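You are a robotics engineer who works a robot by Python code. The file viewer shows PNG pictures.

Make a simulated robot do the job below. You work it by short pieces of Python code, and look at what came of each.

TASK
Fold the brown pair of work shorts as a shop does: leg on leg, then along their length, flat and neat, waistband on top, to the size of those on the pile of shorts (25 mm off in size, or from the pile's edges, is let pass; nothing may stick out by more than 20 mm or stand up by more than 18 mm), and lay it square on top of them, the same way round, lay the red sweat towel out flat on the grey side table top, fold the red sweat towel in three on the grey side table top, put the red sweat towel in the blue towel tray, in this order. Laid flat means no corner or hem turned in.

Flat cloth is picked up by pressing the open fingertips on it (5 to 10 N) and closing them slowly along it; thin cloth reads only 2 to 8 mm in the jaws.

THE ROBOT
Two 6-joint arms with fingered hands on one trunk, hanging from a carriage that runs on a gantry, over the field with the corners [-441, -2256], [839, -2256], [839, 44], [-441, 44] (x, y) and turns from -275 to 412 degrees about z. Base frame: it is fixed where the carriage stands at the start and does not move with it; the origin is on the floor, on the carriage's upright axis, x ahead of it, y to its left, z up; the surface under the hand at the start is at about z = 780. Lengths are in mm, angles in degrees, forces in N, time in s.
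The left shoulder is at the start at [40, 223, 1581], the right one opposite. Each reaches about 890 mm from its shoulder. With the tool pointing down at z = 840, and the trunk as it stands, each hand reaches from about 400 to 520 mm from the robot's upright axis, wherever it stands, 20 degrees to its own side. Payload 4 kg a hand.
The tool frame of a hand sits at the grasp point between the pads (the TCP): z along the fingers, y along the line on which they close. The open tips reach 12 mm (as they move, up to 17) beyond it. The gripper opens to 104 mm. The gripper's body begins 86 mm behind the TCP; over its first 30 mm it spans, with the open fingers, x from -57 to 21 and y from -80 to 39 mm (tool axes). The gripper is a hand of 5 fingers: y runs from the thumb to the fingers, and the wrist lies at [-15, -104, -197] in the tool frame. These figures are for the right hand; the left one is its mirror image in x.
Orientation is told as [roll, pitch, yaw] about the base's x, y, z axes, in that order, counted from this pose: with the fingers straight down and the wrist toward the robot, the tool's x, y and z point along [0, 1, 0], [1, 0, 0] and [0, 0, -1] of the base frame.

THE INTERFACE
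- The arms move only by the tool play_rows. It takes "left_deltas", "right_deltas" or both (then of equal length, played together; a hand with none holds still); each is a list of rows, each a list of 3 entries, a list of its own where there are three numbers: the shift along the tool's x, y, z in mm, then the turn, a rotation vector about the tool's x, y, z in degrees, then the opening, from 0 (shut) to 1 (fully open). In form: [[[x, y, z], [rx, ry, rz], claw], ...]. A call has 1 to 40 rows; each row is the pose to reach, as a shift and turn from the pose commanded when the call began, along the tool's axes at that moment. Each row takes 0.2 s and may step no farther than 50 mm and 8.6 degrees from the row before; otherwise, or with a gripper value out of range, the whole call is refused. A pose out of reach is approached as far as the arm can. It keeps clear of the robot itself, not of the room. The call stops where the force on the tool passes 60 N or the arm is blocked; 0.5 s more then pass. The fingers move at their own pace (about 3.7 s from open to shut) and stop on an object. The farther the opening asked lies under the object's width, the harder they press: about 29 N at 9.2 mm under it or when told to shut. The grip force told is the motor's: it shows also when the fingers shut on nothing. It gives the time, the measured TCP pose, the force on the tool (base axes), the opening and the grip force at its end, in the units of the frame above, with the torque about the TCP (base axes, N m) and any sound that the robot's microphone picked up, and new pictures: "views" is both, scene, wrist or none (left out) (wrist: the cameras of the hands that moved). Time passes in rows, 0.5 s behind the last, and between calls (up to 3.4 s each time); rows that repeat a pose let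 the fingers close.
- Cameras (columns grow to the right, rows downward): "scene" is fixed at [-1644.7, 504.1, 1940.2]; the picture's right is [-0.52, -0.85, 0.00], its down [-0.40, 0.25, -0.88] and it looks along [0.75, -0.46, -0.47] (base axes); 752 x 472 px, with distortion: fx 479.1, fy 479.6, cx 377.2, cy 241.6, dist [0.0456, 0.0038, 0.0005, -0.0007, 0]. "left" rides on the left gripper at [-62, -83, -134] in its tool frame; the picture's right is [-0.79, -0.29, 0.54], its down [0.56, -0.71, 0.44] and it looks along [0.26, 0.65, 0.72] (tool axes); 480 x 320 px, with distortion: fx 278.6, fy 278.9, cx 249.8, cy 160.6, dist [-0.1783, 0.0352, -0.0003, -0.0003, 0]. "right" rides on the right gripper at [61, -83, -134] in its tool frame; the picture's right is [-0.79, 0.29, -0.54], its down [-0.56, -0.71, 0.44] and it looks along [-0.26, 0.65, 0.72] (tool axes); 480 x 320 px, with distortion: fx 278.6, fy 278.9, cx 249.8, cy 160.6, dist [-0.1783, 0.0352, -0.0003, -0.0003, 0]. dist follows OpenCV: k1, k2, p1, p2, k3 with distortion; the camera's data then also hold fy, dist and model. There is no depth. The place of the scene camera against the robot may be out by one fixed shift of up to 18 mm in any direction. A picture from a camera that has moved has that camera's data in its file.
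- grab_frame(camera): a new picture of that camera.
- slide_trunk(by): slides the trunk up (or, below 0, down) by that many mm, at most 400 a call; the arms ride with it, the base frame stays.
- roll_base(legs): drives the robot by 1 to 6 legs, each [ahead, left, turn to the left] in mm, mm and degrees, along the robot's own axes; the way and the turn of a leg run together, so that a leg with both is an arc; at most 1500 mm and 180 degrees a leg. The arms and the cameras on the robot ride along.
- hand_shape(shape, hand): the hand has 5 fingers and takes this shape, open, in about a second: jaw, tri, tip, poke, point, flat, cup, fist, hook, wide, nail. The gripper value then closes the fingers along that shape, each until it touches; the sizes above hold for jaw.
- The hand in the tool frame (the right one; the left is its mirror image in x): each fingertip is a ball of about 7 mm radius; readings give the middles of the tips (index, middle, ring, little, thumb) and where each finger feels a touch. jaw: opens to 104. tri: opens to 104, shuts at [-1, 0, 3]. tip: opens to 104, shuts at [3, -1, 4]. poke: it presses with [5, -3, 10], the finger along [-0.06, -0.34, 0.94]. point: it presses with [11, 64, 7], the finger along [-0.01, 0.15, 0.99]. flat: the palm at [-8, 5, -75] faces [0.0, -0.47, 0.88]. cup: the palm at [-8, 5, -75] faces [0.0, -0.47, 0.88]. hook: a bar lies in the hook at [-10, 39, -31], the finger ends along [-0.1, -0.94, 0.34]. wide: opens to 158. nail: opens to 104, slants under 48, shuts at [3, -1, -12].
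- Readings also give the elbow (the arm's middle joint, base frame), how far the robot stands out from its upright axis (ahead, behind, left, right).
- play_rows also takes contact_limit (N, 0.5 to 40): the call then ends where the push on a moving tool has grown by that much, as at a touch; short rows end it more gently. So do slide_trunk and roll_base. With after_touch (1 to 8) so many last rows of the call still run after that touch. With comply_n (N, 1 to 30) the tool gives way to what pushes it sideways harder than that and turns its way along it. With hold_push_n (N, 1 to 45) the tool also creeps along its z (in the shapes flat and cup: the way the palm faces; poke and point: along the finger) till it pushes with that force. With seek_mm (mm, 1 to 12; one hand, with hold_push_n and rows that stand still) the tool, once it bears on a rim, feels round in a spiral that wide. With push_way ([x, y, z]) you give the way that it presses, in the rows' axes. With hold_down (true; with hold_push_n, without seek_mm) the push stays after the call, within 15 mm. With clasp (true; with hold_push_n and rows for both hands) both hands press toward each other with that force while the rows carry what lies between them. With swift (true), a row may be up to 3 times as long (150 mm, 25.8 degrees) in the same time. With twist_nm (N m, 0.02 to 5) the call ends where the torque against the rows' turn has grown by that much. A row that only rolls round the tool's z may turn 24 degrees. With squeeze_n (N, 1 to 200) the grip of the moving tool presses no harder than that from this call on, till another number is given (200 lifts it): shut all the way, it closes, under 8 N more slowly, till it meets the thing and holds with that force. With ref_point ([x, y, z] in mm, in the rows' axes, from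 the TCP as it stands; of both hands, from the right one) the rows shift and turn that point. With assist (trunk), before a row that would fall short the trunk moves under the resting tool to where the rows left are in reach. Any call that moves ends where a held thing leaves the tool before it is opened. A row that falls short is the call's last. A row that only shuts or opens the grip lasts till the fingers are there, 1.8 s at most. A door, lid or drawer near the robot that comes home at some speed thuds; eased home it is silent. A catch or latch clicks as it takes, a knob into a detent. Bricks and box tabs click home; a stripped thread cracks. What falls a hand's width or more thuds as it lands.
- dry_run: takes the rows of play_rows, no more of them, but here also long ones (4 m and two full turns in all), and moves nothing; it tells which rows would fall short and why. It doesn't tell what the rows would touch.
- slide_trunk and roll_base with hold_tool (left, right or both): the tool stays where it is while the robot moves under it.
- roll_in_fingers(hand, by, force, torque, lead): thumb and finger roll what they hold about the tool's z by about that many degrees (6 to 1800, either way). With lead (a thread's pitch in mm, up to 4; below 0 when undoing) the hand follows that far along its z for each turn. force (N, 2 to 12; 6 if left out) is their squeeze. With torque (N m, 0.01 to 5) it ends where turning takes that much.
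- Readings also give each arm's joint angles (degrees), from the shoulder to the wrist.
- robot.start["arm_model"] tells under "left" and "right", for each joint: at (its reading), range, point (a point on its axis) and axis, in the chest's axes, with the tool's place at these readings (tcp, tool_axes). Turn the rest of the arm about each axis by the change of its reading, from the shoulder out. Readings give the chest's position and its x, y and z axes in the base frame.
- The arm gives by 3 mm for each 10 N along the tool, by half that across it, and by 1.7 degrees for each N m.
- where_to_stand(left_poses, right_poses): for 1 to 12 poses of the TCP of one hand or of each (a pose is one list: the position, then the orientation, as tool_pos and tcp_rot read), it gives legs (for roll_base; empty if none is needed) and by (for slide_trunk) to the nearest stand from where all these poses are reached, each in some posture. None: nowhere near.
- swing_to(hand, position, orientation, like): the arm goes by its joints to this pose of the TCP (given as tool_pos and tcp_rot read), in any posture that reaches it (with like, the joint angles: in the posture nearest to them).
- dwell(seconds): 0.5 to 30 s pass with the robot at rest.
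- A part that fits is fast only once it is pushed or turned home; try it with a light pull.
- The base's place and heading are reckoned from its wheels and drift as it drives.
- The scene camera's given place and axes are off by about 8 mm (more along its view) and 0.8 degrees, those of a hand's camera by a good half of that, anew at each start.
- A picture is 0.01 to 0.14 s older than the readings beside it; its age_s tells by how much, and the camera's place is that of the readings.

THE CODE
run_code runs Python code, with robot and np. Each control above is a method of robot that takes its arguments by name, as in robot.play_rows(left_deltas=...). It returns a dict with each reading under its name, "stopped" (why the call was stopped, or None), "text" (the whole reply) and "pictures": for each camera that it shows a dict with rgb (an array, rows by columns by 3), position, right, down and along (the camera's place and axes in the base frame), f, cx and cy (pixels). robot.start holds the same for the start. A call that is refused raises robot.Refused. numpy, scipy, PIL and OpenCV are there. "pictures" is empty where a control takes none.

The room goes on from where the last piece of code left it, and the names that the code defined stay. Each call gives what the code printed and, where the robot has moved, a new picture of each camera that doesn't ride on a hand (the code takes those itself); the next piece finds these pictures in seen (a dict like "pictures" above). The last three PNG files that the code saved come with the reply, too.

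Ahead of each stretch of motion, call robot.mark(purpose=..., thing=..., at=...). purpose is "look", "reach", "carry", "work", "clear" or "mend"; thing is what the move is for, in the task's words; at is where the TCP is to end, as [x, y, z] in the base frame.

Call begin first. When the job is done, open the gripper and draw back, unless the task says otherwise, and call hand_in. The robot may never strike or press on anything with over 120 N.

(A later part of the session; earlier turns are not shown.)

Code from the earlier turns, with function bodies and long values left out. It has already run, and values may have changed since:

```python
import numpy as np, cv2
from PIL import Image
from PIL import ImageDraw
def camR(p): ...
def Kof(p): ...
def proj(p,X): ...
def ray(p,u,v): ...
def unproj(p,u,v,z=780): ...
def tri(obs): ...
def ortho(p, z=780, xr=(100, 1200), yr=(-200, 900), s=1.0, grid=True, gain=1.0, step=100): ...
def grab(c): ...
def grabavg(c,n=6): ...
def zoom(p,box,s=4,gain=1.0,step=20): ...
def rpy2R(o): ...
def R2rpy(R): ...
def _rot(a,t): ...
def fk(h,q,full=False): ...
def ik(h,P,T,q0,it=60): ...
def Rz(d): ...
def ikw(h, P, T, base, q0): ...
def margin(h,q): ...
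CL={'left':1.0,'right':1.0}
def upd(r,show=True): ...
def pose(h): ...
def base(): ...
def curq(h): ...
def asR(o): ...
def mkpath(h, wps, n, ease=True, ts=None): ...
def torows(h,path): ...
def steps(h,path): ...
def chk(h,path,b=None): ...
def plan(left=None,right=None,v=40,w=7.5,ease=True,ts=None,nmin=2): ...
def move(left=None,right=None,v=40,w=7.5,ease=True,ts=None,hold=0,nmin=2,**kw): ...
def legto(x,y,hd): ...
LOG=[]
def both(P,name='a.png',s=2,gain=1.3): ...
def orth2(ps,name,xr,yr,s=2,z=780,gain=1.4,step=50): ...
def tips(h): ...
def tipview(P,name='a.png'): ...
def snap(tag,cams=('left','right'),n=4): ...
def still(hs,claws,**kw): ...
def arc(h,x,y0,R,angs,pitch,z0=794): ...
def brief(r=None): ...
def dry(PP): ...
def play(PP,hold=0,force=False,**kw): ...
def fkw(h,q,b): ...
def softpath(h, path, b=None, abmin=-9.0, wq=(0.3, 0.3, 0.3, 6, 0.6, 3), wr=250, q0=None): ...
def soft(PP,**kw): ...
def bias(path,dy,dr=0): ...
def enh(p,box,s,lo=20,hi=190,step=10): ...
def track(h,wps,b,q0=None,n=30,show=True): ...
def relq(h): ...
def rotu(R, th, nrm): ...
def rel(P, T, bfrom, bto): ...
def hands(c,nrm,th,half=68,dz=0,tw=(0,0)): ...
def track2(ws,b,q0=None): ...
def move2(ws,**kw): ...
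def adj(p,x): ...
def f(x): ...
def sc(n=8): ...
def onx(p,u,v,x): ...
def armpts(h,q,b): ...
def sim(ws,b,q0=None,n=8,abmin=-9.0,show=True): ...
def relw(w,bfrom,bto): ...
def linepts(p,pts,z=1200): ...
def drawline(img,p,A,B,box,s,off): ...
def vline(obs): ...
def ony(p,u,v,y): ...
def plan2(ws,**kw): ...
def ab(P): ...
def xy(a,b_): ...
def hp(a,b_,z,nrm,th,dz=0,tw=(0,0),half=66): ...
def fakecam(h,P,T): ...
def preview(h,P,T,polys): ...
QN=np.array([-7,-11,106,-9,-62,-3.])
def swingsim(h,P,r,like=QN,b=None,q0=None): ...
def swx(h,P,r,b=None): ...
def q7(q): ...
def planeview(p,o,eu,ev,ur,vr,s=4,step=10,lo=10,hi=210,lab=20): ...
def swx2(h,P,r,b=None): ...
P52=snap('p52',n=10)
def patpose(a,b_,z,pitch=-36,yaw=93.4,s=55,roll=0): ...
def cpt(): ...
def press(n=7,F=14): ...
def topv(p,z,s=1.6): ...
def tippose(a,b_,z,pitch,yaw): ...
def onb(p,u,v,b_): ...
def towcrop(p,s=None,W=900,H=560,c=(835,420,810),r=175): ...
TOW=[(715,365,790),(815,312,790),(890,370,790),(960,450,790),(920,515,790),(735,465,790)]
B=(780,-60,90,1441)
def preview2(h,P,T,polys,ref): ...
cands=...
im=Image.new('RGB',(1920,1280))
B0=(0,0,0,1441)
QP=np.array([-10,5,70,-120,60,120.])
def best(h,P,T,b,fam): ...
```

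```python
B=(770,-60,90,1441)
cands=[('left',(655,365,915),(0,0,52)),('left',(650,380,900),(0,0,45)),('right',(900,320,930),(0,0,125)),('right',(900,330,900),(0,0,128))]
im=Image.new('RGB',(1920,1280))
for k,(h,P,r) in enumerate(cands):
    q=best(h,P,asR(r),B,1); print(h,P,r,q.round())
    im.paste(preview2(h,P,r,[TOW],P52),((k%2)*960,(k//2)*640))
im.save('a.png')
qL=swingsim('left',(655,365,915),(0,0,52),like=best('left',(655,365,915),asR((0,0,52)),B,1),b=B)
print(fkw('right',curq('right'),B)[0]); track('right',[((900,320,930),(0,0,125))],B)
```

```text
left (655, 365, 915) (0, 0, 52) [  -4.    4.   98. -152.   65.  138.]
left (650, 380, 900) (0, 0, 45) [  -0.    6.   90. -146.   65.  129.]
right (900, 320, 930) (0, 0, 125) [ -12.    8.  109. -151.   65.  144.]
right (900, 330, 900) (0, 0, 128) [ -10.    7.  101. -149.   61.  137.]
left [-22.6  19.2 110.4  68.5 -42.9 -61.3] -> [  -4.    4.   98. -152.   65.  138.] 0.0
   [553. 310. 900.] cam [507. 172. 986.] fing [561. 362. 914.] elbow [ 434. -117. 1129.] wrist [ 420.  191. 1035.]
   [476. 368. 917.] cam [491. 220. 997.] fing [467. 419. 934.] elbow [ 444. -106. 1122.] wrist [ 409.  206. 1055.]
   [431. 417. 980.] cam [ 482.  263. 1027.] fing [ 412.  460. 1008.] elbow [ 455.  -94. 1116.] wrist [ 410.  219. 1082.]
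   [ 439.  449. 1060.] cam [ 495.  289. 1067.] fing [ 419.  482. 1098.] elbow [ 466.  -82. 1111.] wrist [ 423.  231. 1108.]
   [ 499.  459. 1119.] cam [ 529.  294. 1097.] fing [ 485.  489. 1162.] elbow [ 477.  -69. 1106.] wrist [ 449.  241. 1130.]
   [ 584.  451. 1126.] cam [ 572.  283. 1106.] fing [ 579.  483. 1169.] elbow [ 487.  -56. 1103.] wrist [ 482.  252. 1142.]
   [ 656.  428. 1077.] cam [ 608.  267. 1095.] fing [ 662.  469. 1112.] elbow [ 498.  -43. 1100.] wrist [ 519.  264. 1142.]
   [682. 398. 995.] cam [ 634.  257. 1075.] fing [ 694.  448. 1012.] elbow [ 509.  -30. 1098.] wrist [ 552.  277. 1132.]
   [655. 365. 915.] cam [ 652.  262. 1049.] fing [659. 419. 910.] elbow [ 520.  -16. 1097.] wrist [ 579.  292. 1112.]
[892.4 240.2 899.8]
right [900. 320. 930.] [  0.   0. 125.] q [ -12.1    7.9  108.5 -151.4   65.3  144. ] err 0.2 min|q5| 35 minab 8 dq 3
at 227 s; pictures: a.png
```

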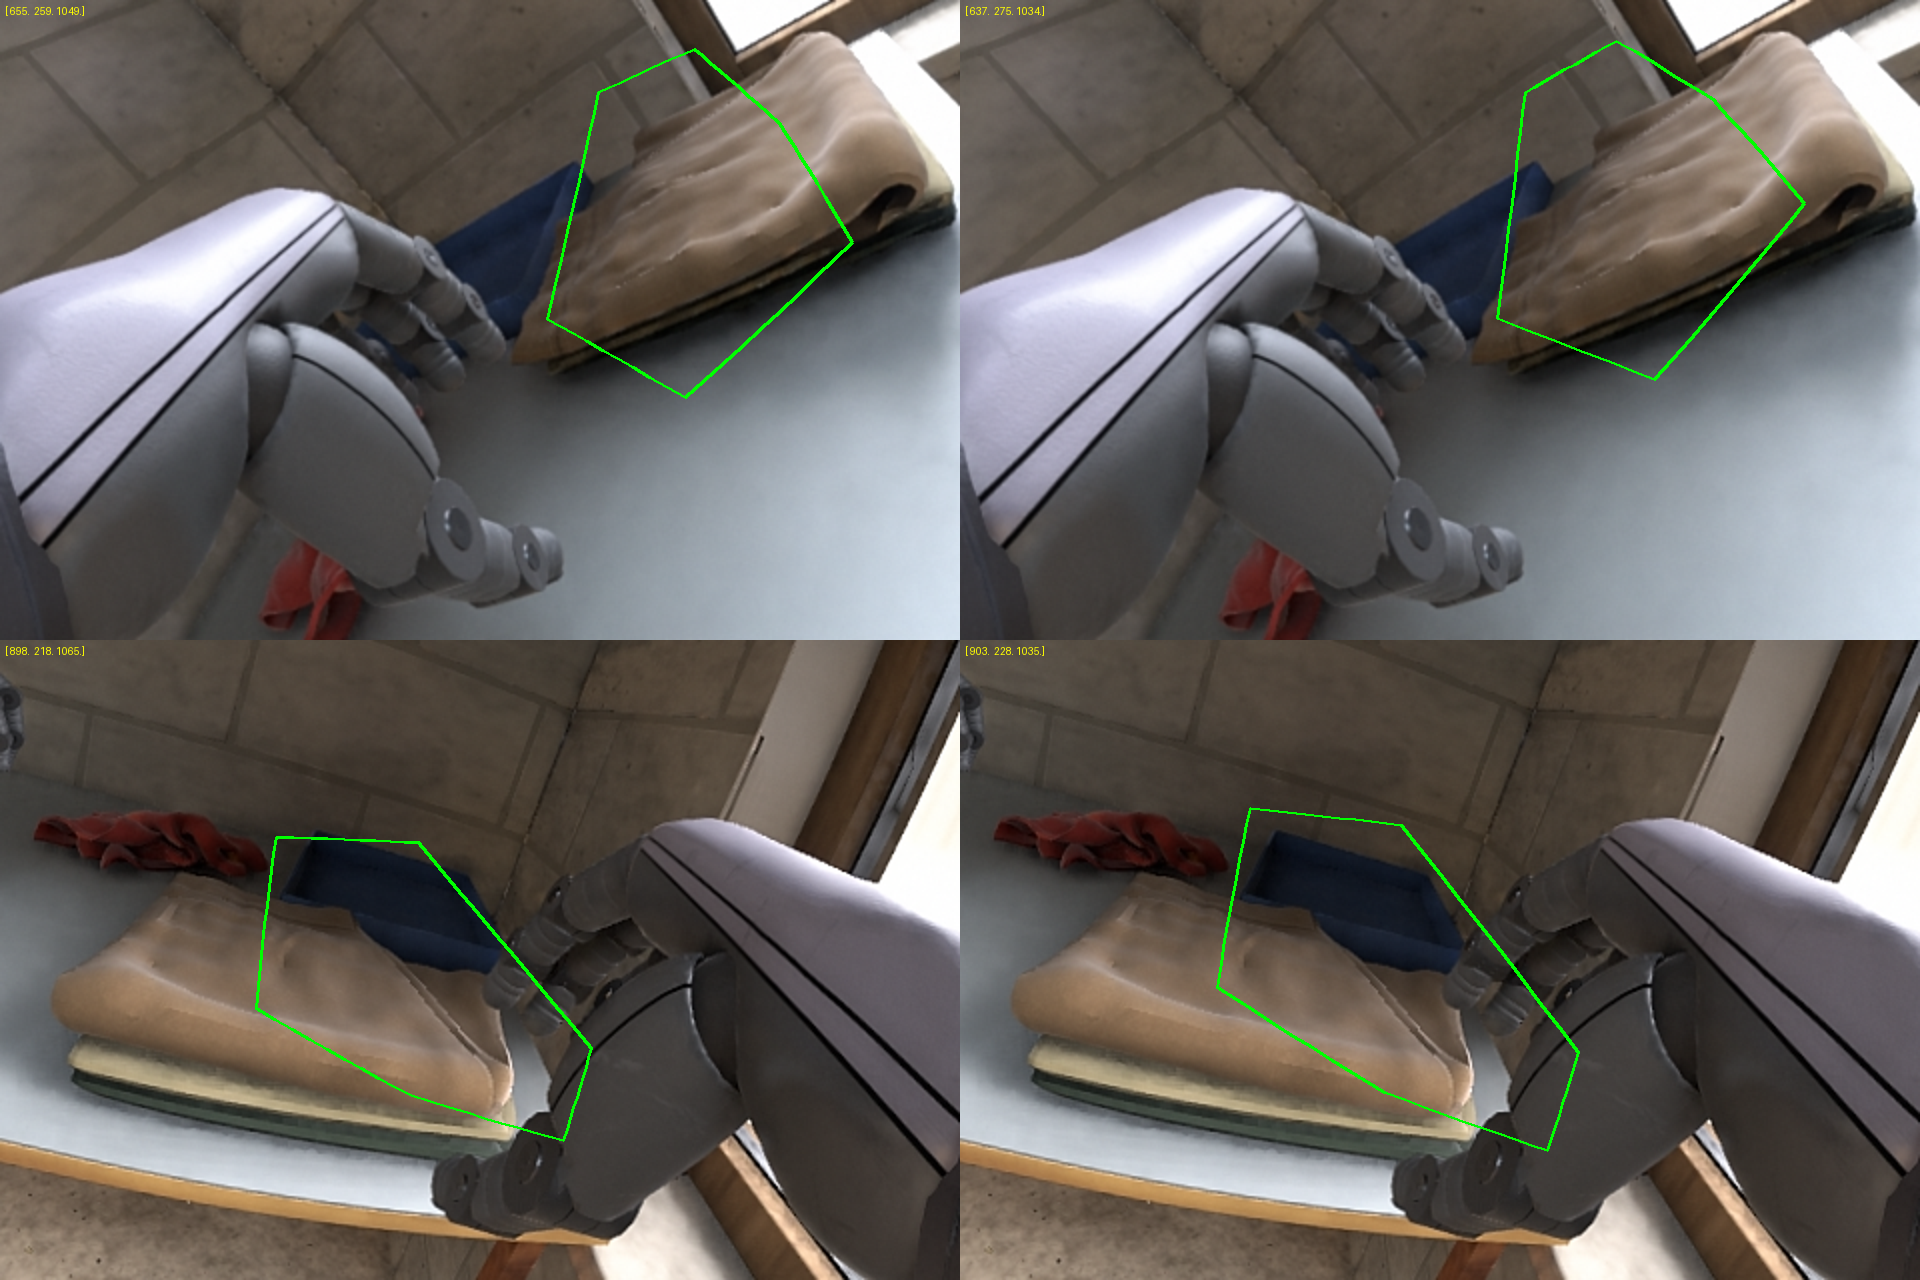

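```python
robot.mark(purpose='reach',thing='red sweat towel',at=[900,325,915])
r=upd(robot.roll_base(legs=[legto(770,-60,90)]))
r=upd(robot.hand_shape(shape='jaw',hand='right'),False); CL['right']=1.0
PP=plan(right=[((900,325,915),(0,0,126),0.55)],v=20,w=4,nmin=8); print(len(PP['right']),dry(PP))
r=play(PP)
robot.mark(purpose='reach',thing='red sweat towel',at=[650,375,905])
qL=best('left',(650,375,905),asR((0,0,48)),base(),1)
try:
    r=upd(robot.swing_to(hand='left',position=[650,375,905],orientation=[0,0,48],like=q7(qL)))
except robot.Refused as e: print(e)
P61=snap('p61',n=10); both(P61,'b.png')
```

```text
t 229.2 stopped None base [771.3, -67.3, 89.8] chest [770.3, -64.1, 1441.1]
  left [553.7, 305.6, 900.0] [0.0, -25.0, 46.7] F [0.0, 0.4, 0.7] w 58.8 g 0.0 q [-22.6, 19.1, 0.0, 110.4, 68.5, -42.9, -61.3]
  right [892.8, 236.3, 900.1] [0.3, -22.4, 130.0] F [0.0, 0.2, -0.1] w 0.0 g 0.2 q [-32.2, 8.1, 0.0, 99.4, -103.6, 35.3, 93.3]
8 []
t 232.2 stopped None base [771.2, -66.9, 89.9] chest [770.3, -63.8, 1441.1]
  left [553.6, 305.6, 899.8] [0.0, -24.9, 46.7] F [0.0, 0.4, 0.5] w 58.8 g 0.1 q [-22.6, 19.1, 0.0, 110.4, 68.5, -42.9, -61.3]
  right [900.3, 325.3, 915.1] [0.1, 0.2, 125.8] F [-0.8, -0.3, -0.3] w 60.8 g 0.1 q [-10.6, 7.4, 0.0, 104.3, -150.7, 63.5, 141.6]
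t 237.2 stopped None base [771.2, -66.9, 89.9] chest [770.3, -63.9, 1441.1]
  left [649.6, 375.1, 905.0] [-0.2, -0.1, 48.2] F [0.0, 0.1, 0.7] w 58.8 g 0.1 q [-1.2, 5.5, 0.0, 92.4, -148.0, 64.4, 132.6]
  right [900.1, 324.9, 915.0] [0.1, 0.1, 125.8] F [-0.7, 0.0, -0.3] w 57.6 g 0.1 q [-10.7, 7.4, 0.0, 104.3, -150.7, 63.4, 141.5]
at 237 s; pictures: scene, b.png
```

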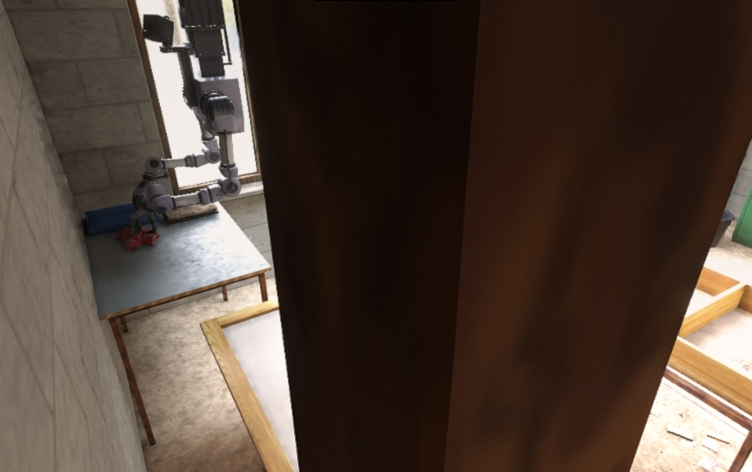

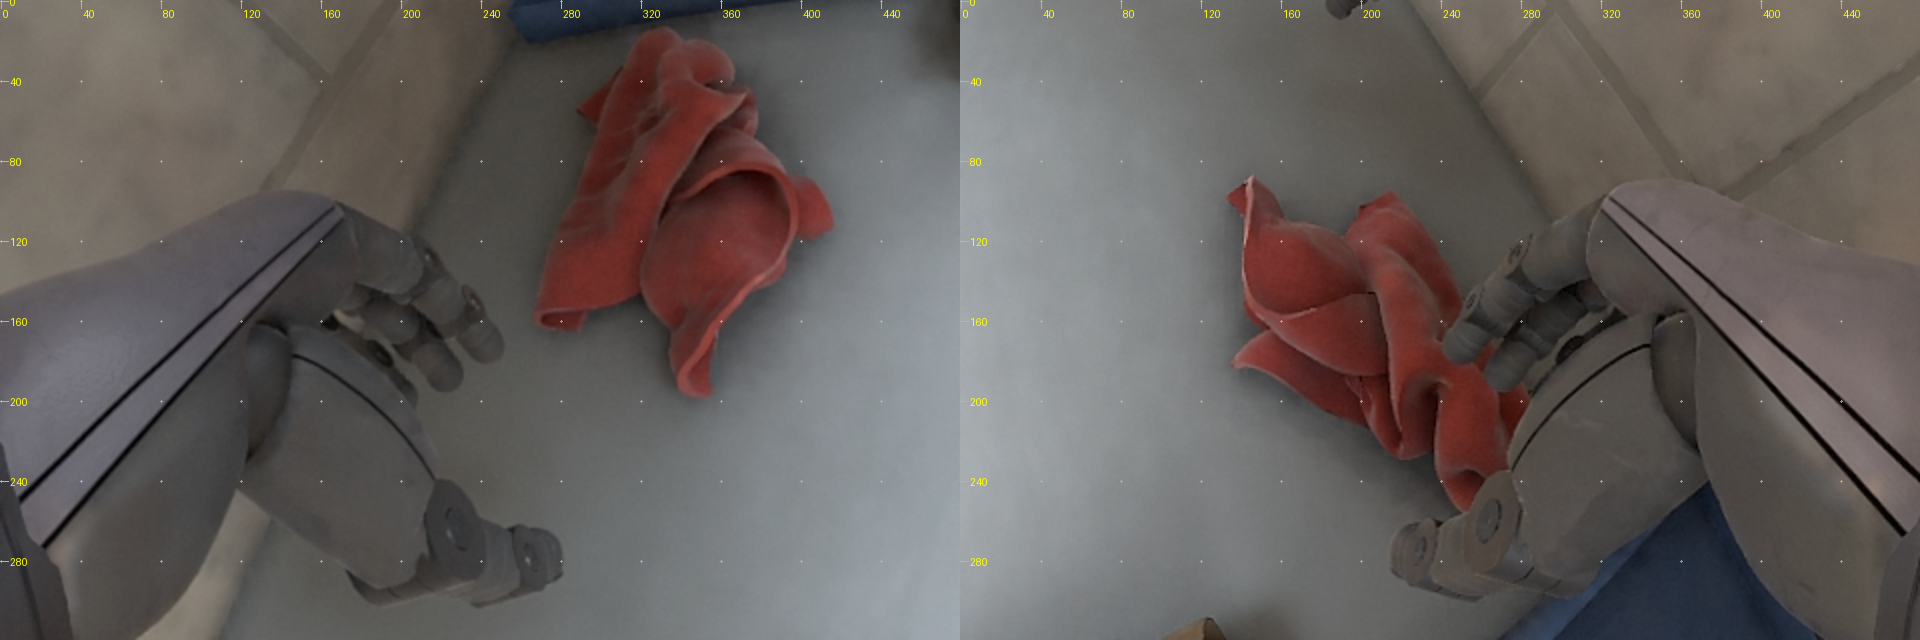

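```python
def red(p,box,s,step=10,lo=10,hi=150):
    q=dict(p); a=p['rgb'].astype(float); a=np.clip((a-lo)/(hi-lo),0,1)*255
    bl=cv2.GaussianBlur(a,(0,0),2.5); q['rgb']=np.clip(a+1.0*(a-bl),0,255).astype(np.uint8); return zoom(q,box,s,1.2,step)
red(P61['left'],(255,5,430,210),7).save('a.png'); red(P61['right'],(120,75,295,265),7).save('b.png')
```

```text
at 237 s; pictures: a.png, b.png
```

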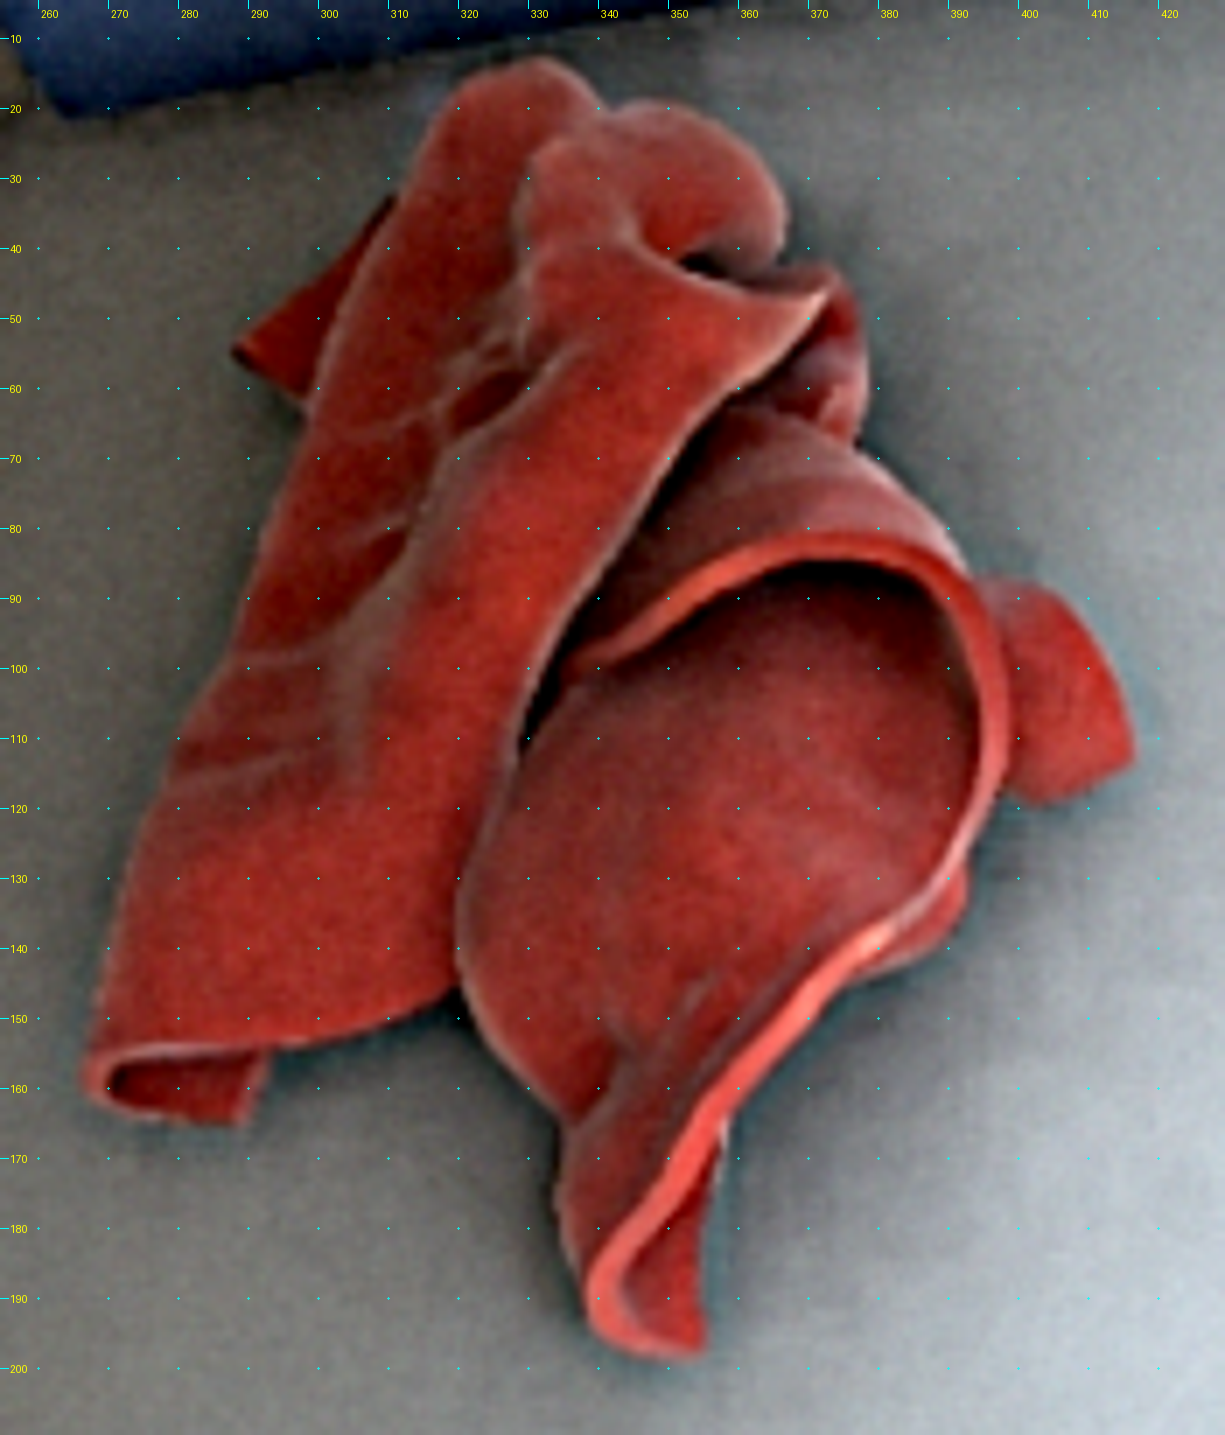

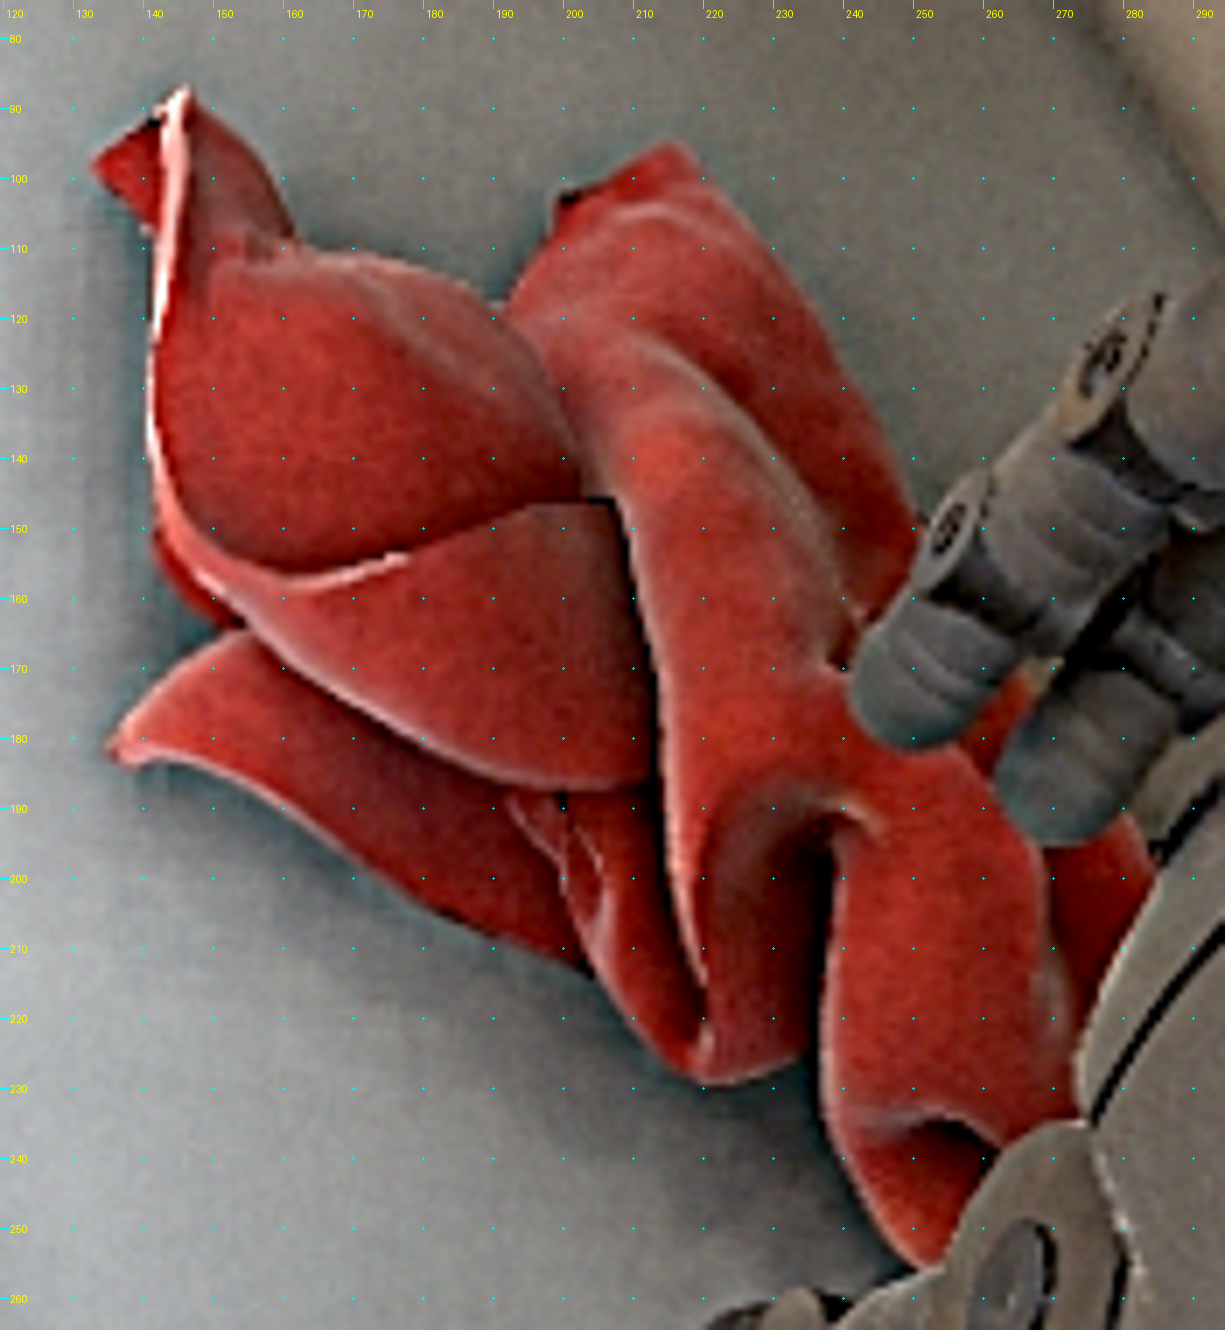

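```python
pl,pr=P61['left'],P61['right']
def epi(p1,u,v,p2,zs=(780,800,820,840)): return [(z,proj(p2,unproj(p1,u,v,z))[0].round().tolist()) for z in zs]
for nm,l,r_ in [('C3',(416.5,113),(135,182)),('C4',(355,198),(132.5,98)),('C4 loop',(340,188),(146,87.5)),('lobe',(392,133),(142,152))]:
    X,e=tri([(pl,*l),(pr,*r_)]); print(nm,X.round(),e)
for nm,l in [('C3 short hem',(403,119)),('C3 short hem2',(398,117)),('C3 crest',(404,89)),('big arch',(397,105)),('big arch2',(388,87)),('top hem',(378,138)),('top hem2',(355,165))]:
    print(nm,epi(pl,*l,pr),unproj(pl,*l,785).round(),unproj(pl,*l,825).round())
print('C1',unproj(pl,289,164.5,782).round(),'C2',unproj(pl,288,55,782).round())
print([unproj(pr,*uv,z).round() for uv,z in (((155,164),790),((145,183),800),((170,198),792),((200,213),782))])
orth2([pl,pr],'a.png',(690,980),(280,540),s=3.2,z=790,gain=1.7,step=20)
```

```text
C3 [817. 321. 778.] [array([0.2, 0.1]), array([ 0.2, -0. ])]
C4 [716. 359. 776.] [array([0.2, 0.1]), array([ 0.2, -0. ])]
C4 loop [717. 370. 796.] [array([-0.4, -0.2]), array([-0.3,  0.1])]
lobe [789. 340. 782.] [array([0., 0.]), array([0., 0.])]
C3 short hem [(780, [143.0, 170.0]), (800, [138.0, 152.0]), (820, [133.0, 132.0]), (840, [128.0, 109.0])] [805. 332. 785.] [779. 322. 825.]
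C3 short hem2 [(780, [148.0, 170.0]), (800, [143.0, 152.0]), (820, [138.0, 132.0]), (840, [133.0, 110.0])] [806. 337. 785.] [781. 326. 825.]
C3 crest [(780, [163.0, 201.0]), (800, [157.0, 182.0]), (820, [151.0, 160.0]), (840, [145.0, 136.0])] [842. 338. 785.] [811. 327. 825.]
big arch [(780, [157.0, 181.0]), (800, [152.0, 163.0]), (820, [146.0, 143.0]), (840, [141.0, 120.0])] [821. 341. 785.] [793. 330. 825.]
big arch2 [(780, [179.0, 197.0]), (800, [173.0, 179.0]), (820, [167.0, 158.0]), (840, [160.0, 134.0])] [844. 356. 785.] [813. 342. 825.]
top hem [(780, [150.0, 145.0]), (800, [146.0, 129.0]), (820, [141.0, 110.0]), (840, [136.0, 90.0])] [780. 352. 785.] [758. 339. 825.]
top hem2 [(780, [151.0, 118.0]), (800, [147.0, 103.0]), (820, [143.0, 86.0]), (840, [138.0, 68.0])] [747. 366. 785.] [730. 351. 825.]
C1 [735. 443. 782.] C2 [907. 518. 782.]
[array([809., 344., 790.]), array([828., 322., 800.]), array([849., 342., 792.]), array([874., 371., 782.])]
at 237 s; pictures: a.png
```

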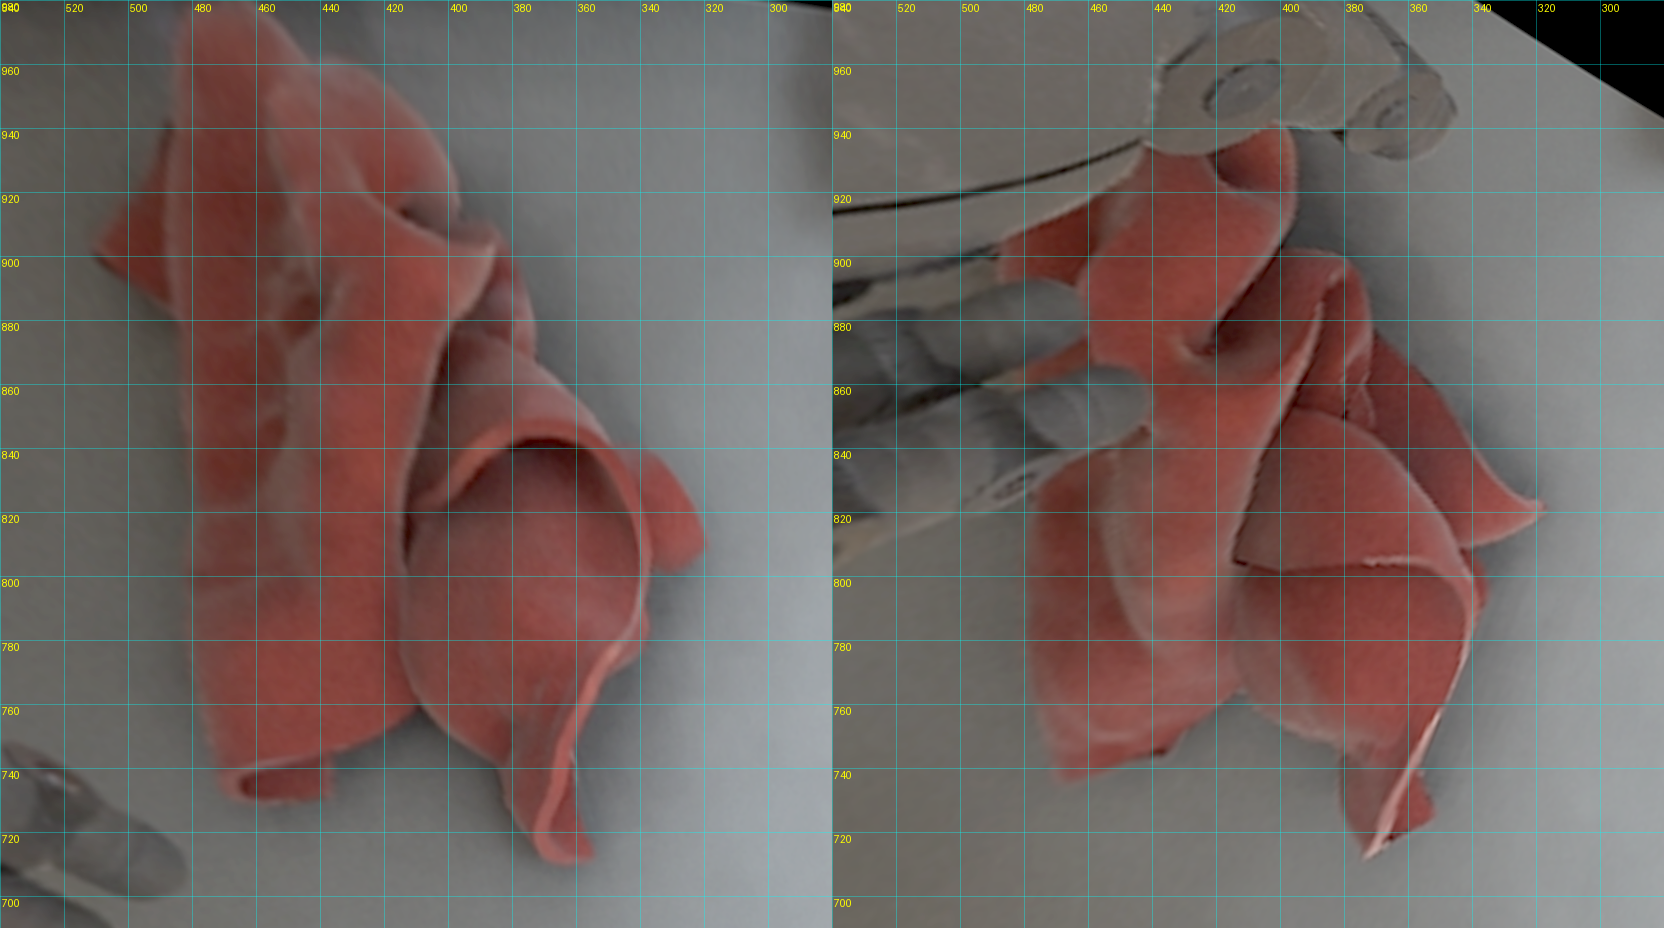

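```python
yaw=127; f=np.array([np.cos(np.radians(yaw)),np.sin(np.radians(yaw)),0]); G3=np.array([829.,332,794])
robot.mark(purpose='reach',thing='red sweat towel',at=[float(x) for x in G3])
PP=plan(right=[(G3-32*f+[0,0,62],(0,0,yaw),0.40),(G3-22*f+[0,0,22],(0,0,yaw),0.40)],v=22,w=5); print(len(PP['right']),dry(PP),chk('right',PP['right']))
r=play(PP); print(tips('right').round())
P62=snap('p62',n=8)
im=Image.new('RGB',(1920,1000)); im.paste(red(P62['left'],(320,20,480,185),6),(0,0)); im.paste(red(P62['right'],(140,110,300,275),6),(960,0)); im.save('a.png')
```

```text
8 [] (8, np.float64(0.2))
t 239.1 stopped None base [771.2, -66.9, 89.9] chest [770.3, -63.8, 1441.1]
  left [649.9, 375.2, 905.2] [-0.1, -0.2, 48.2] F [0.1, 0.4, 0.4] w 58.8 g 0.0 q [-1.3, 5.5, 0.0, 92.4, -147.9, 64.3, 132.5]
  right [842.8, 314.9, 816.1] [-0.4, 0.0, 127.0] F [-0.6, -0.1, 0.1] w 42.0 g 0.0 q [-10.6, -3.1, 0.0, 84.7, -153.9, 46.7, 128.1]
[[820. 331. 813.]
 [834. 344. 813.]
 [849. 354. 816.]
 [864. 367. 829.]
 [861. 292. 813.]]
at 239 s; pictures: scene, a.png
```

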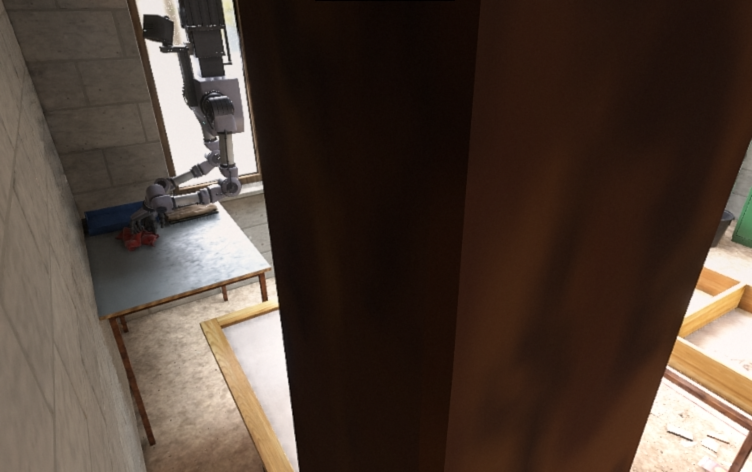

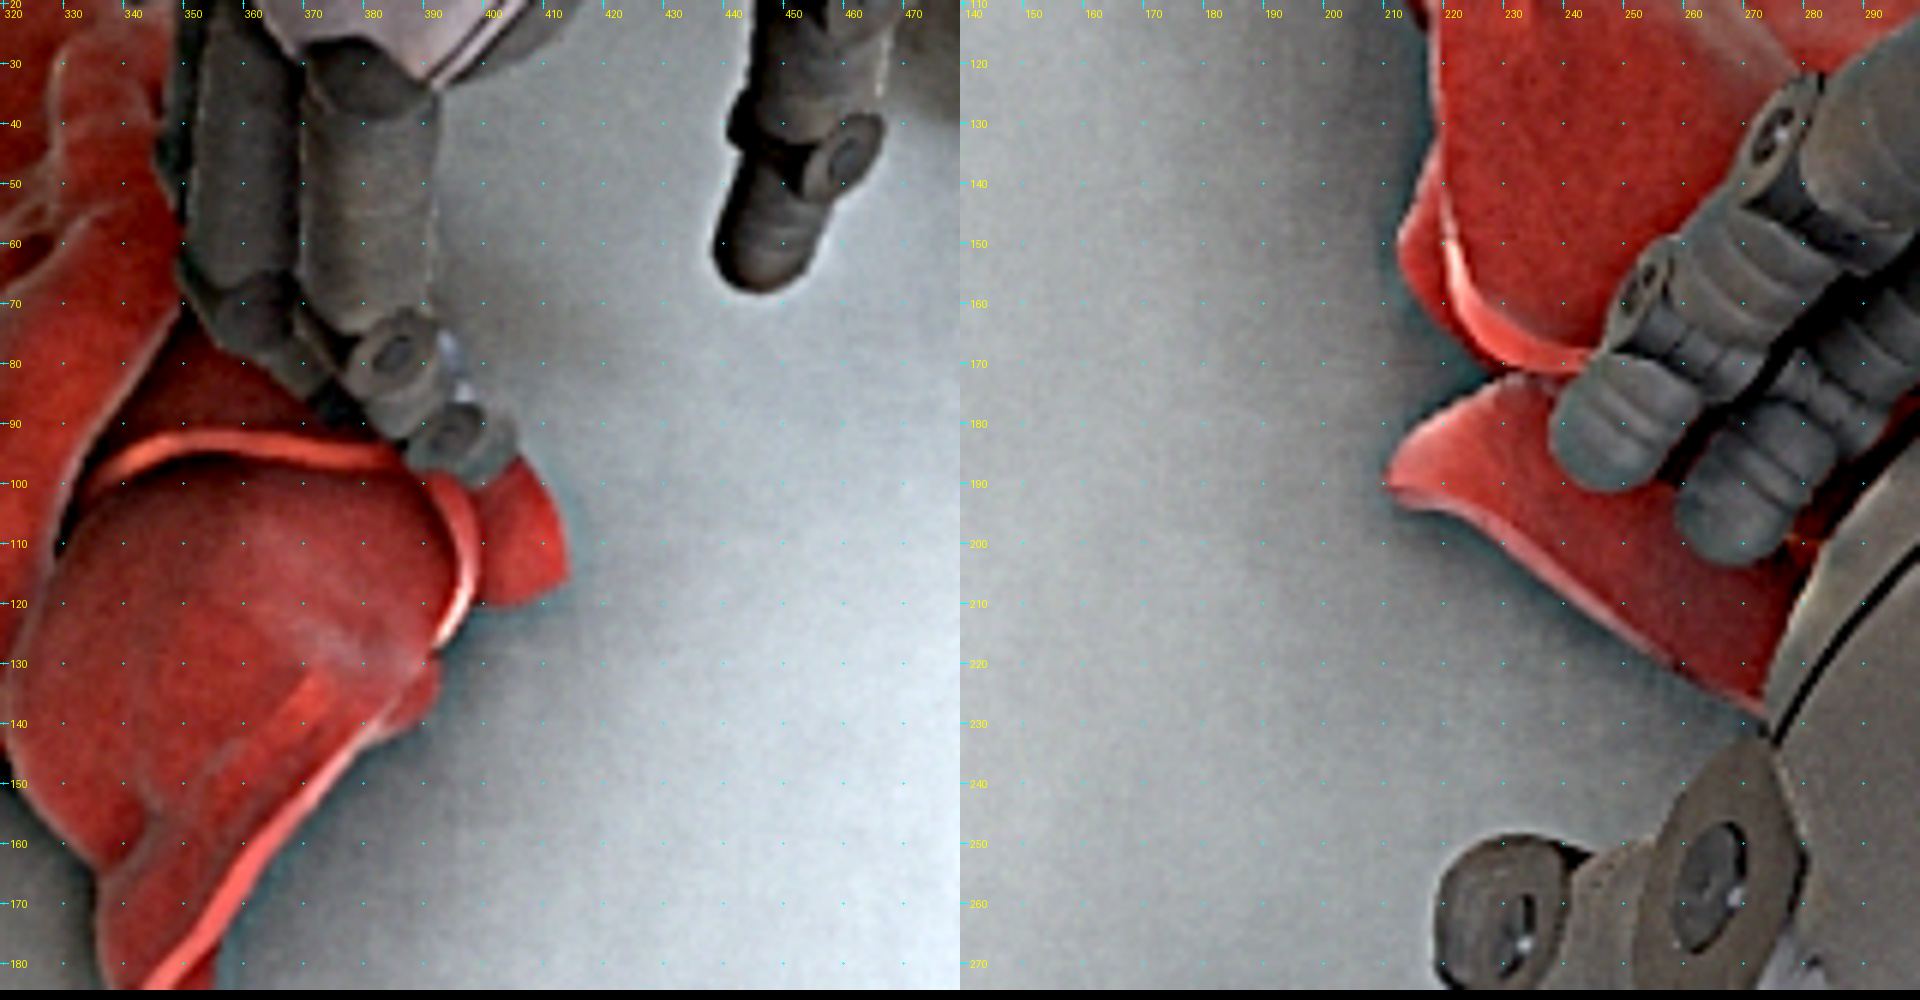

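```python
p0,_=pose('right'); d=np.array([0.743,0.669,0])
PP=plan(right=[(p0+7*f+[0,0,-12]+1.5*d,(0,0,yaw),0.40),(p0+19*f+[0,0,-21]+3*d,(0,0,yaw),0.40)],v=10,w=5); print(len(PP['right']),dry(PP))
r=play(PP); print(tips('right').round())
P63=snap('p63',n=8)
im=Image.new('RGB',(1920,1000)); im.paste(red(P63['left'],(320,20,480,185),6),(0,0)); im.paste(red(P63['right'],(160,110,320,275),6),(960,0)); im.save('a.png')
```

```text
4 []
t 240.4 stopped None base [771.2, -66.9, 89.9] chest [770.5, -63.8, 1441.2]
  left [650.2, 375.1, 905.0] [-0.2, -0.2, 48.1] F [-0.2, 0.2, 0.5] w 58.8 g 0.1 q [-1.3, 5.5, 0.0, 92.4, -147.9, 64.3, 132.4]
  right [833.1, 333.0, 797.7] [0.1, -0.7, 127.0] F [1.0, -2.1, 6.8] w 42.0 g 0.1 q [-6.6, -3.9, 0.0, 76.5, -152.0, 42.6, 125.3]
[[810. 350. 795.]
 [825. 360. 795.]
 [839. 372. 798.]
 [855. 384. 810.]
 [851. 310. 794.]]
at 240 s; pictures: scene, a.png
```

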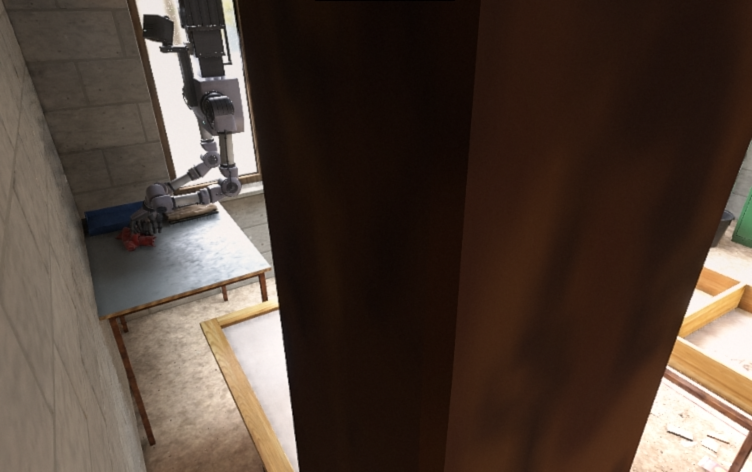

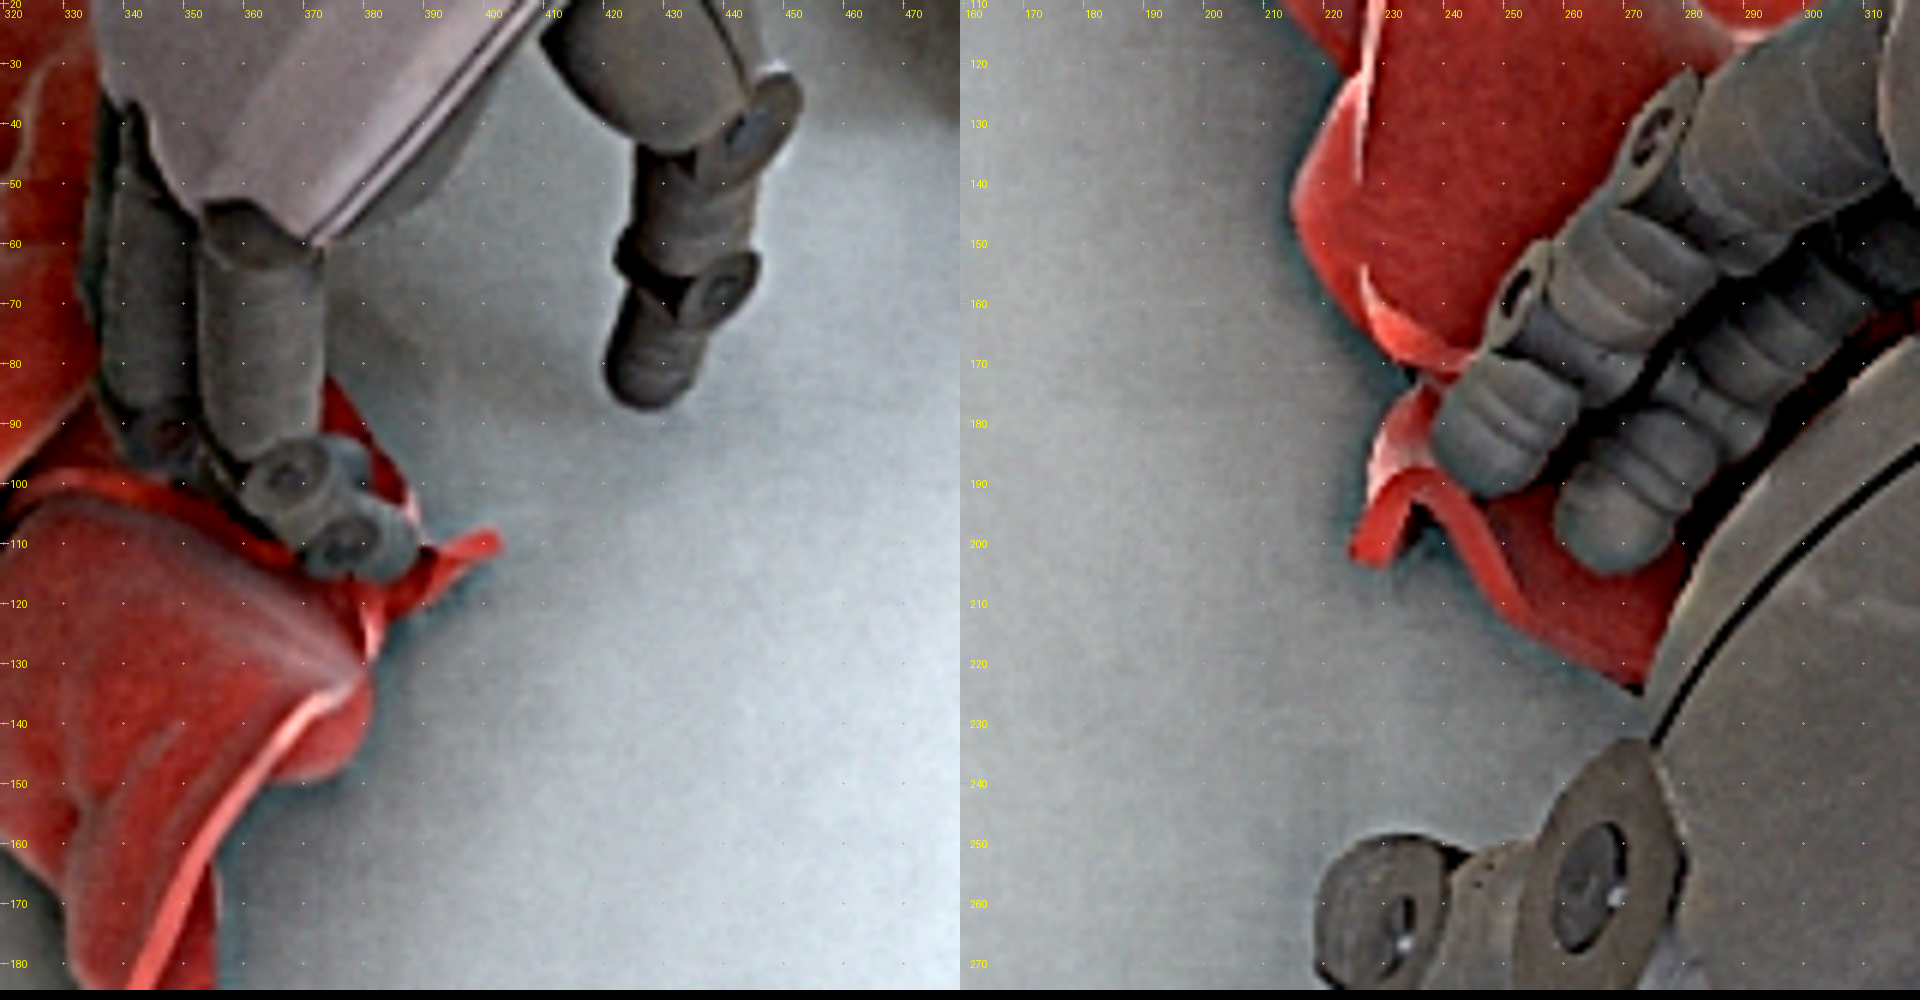

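```python
robot.mark(purpose='work',thing='red sweat towel',at=[833,333,798])
r=still(['right'],[0.35,0.3,0.25,0.2,0.15,0.1,0.05,0,0,0],hold_push_n=5)
p0,_=pose('right')
robot.mark(purpose='carry',thing='red sweat towel',at=[835,295,850])
PP=plan(right=[(p0-14*f+[0,0,14],(0,0,yaw),0),((835,295,850),(0,0,yaw),0)],v=16,w=5); print(len(PP['right']),dry(PP))
r=play(PP)
P64=snap('p64',n=8)
im=Image.new('RGB',(1920,1000)); im.paste(red(P64['left'],(240,0,480,250),4),(0,0)); im.paste(red(P64['right'],(100,70,340,320),4),(960,0)); im.save('a.png')
```

```text
t 244.7 stopped None base [771.2, -66.9, 89.9] chest [770.2, -63.5, 1441.1]
  left [649.6, 375.7, 905.3] [-0.1, -0.2, 48.1] F [0.0, 0.5, 0.3] w 58.8 g 0.0 q [-1.3, 5.5, 0.0, 92.4, -147.9, 64.3, 132.5]
  right [832.3, 333.8, 796.1] [0.2, -0.6, 127.0] F [-1.0, -0.2, 5.1] w 0.0 g 28.8 q [-6.4, -3.9, 0.0, 76.0, -151.9, 42.6, 125.3]
6 []
t 246.6 stopped None base [771.2, -66.9, 89.9] chest [770.3, -63.7, 1441.1]
  left [649.8, 375.4, 905.3] [-0.1, -0.2, 48.1] F [-0.3, 0.2, 0.5] w 58.8 g 0.1 q [-1.2, 5.5, 0.0, 92.4, -147.9, 64.3, 132.5]
  right [835.3, 293.1, 848.6] [-0.1, 0.6, 127.0] F [-0.4, -0.3, 0.0] w 0.0 g 2.9 q [-15.2, -4.7, 0.0, 95.3, -157.8, 52.9, 131.4]
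at 247 s; pictures: scene, a.png
```

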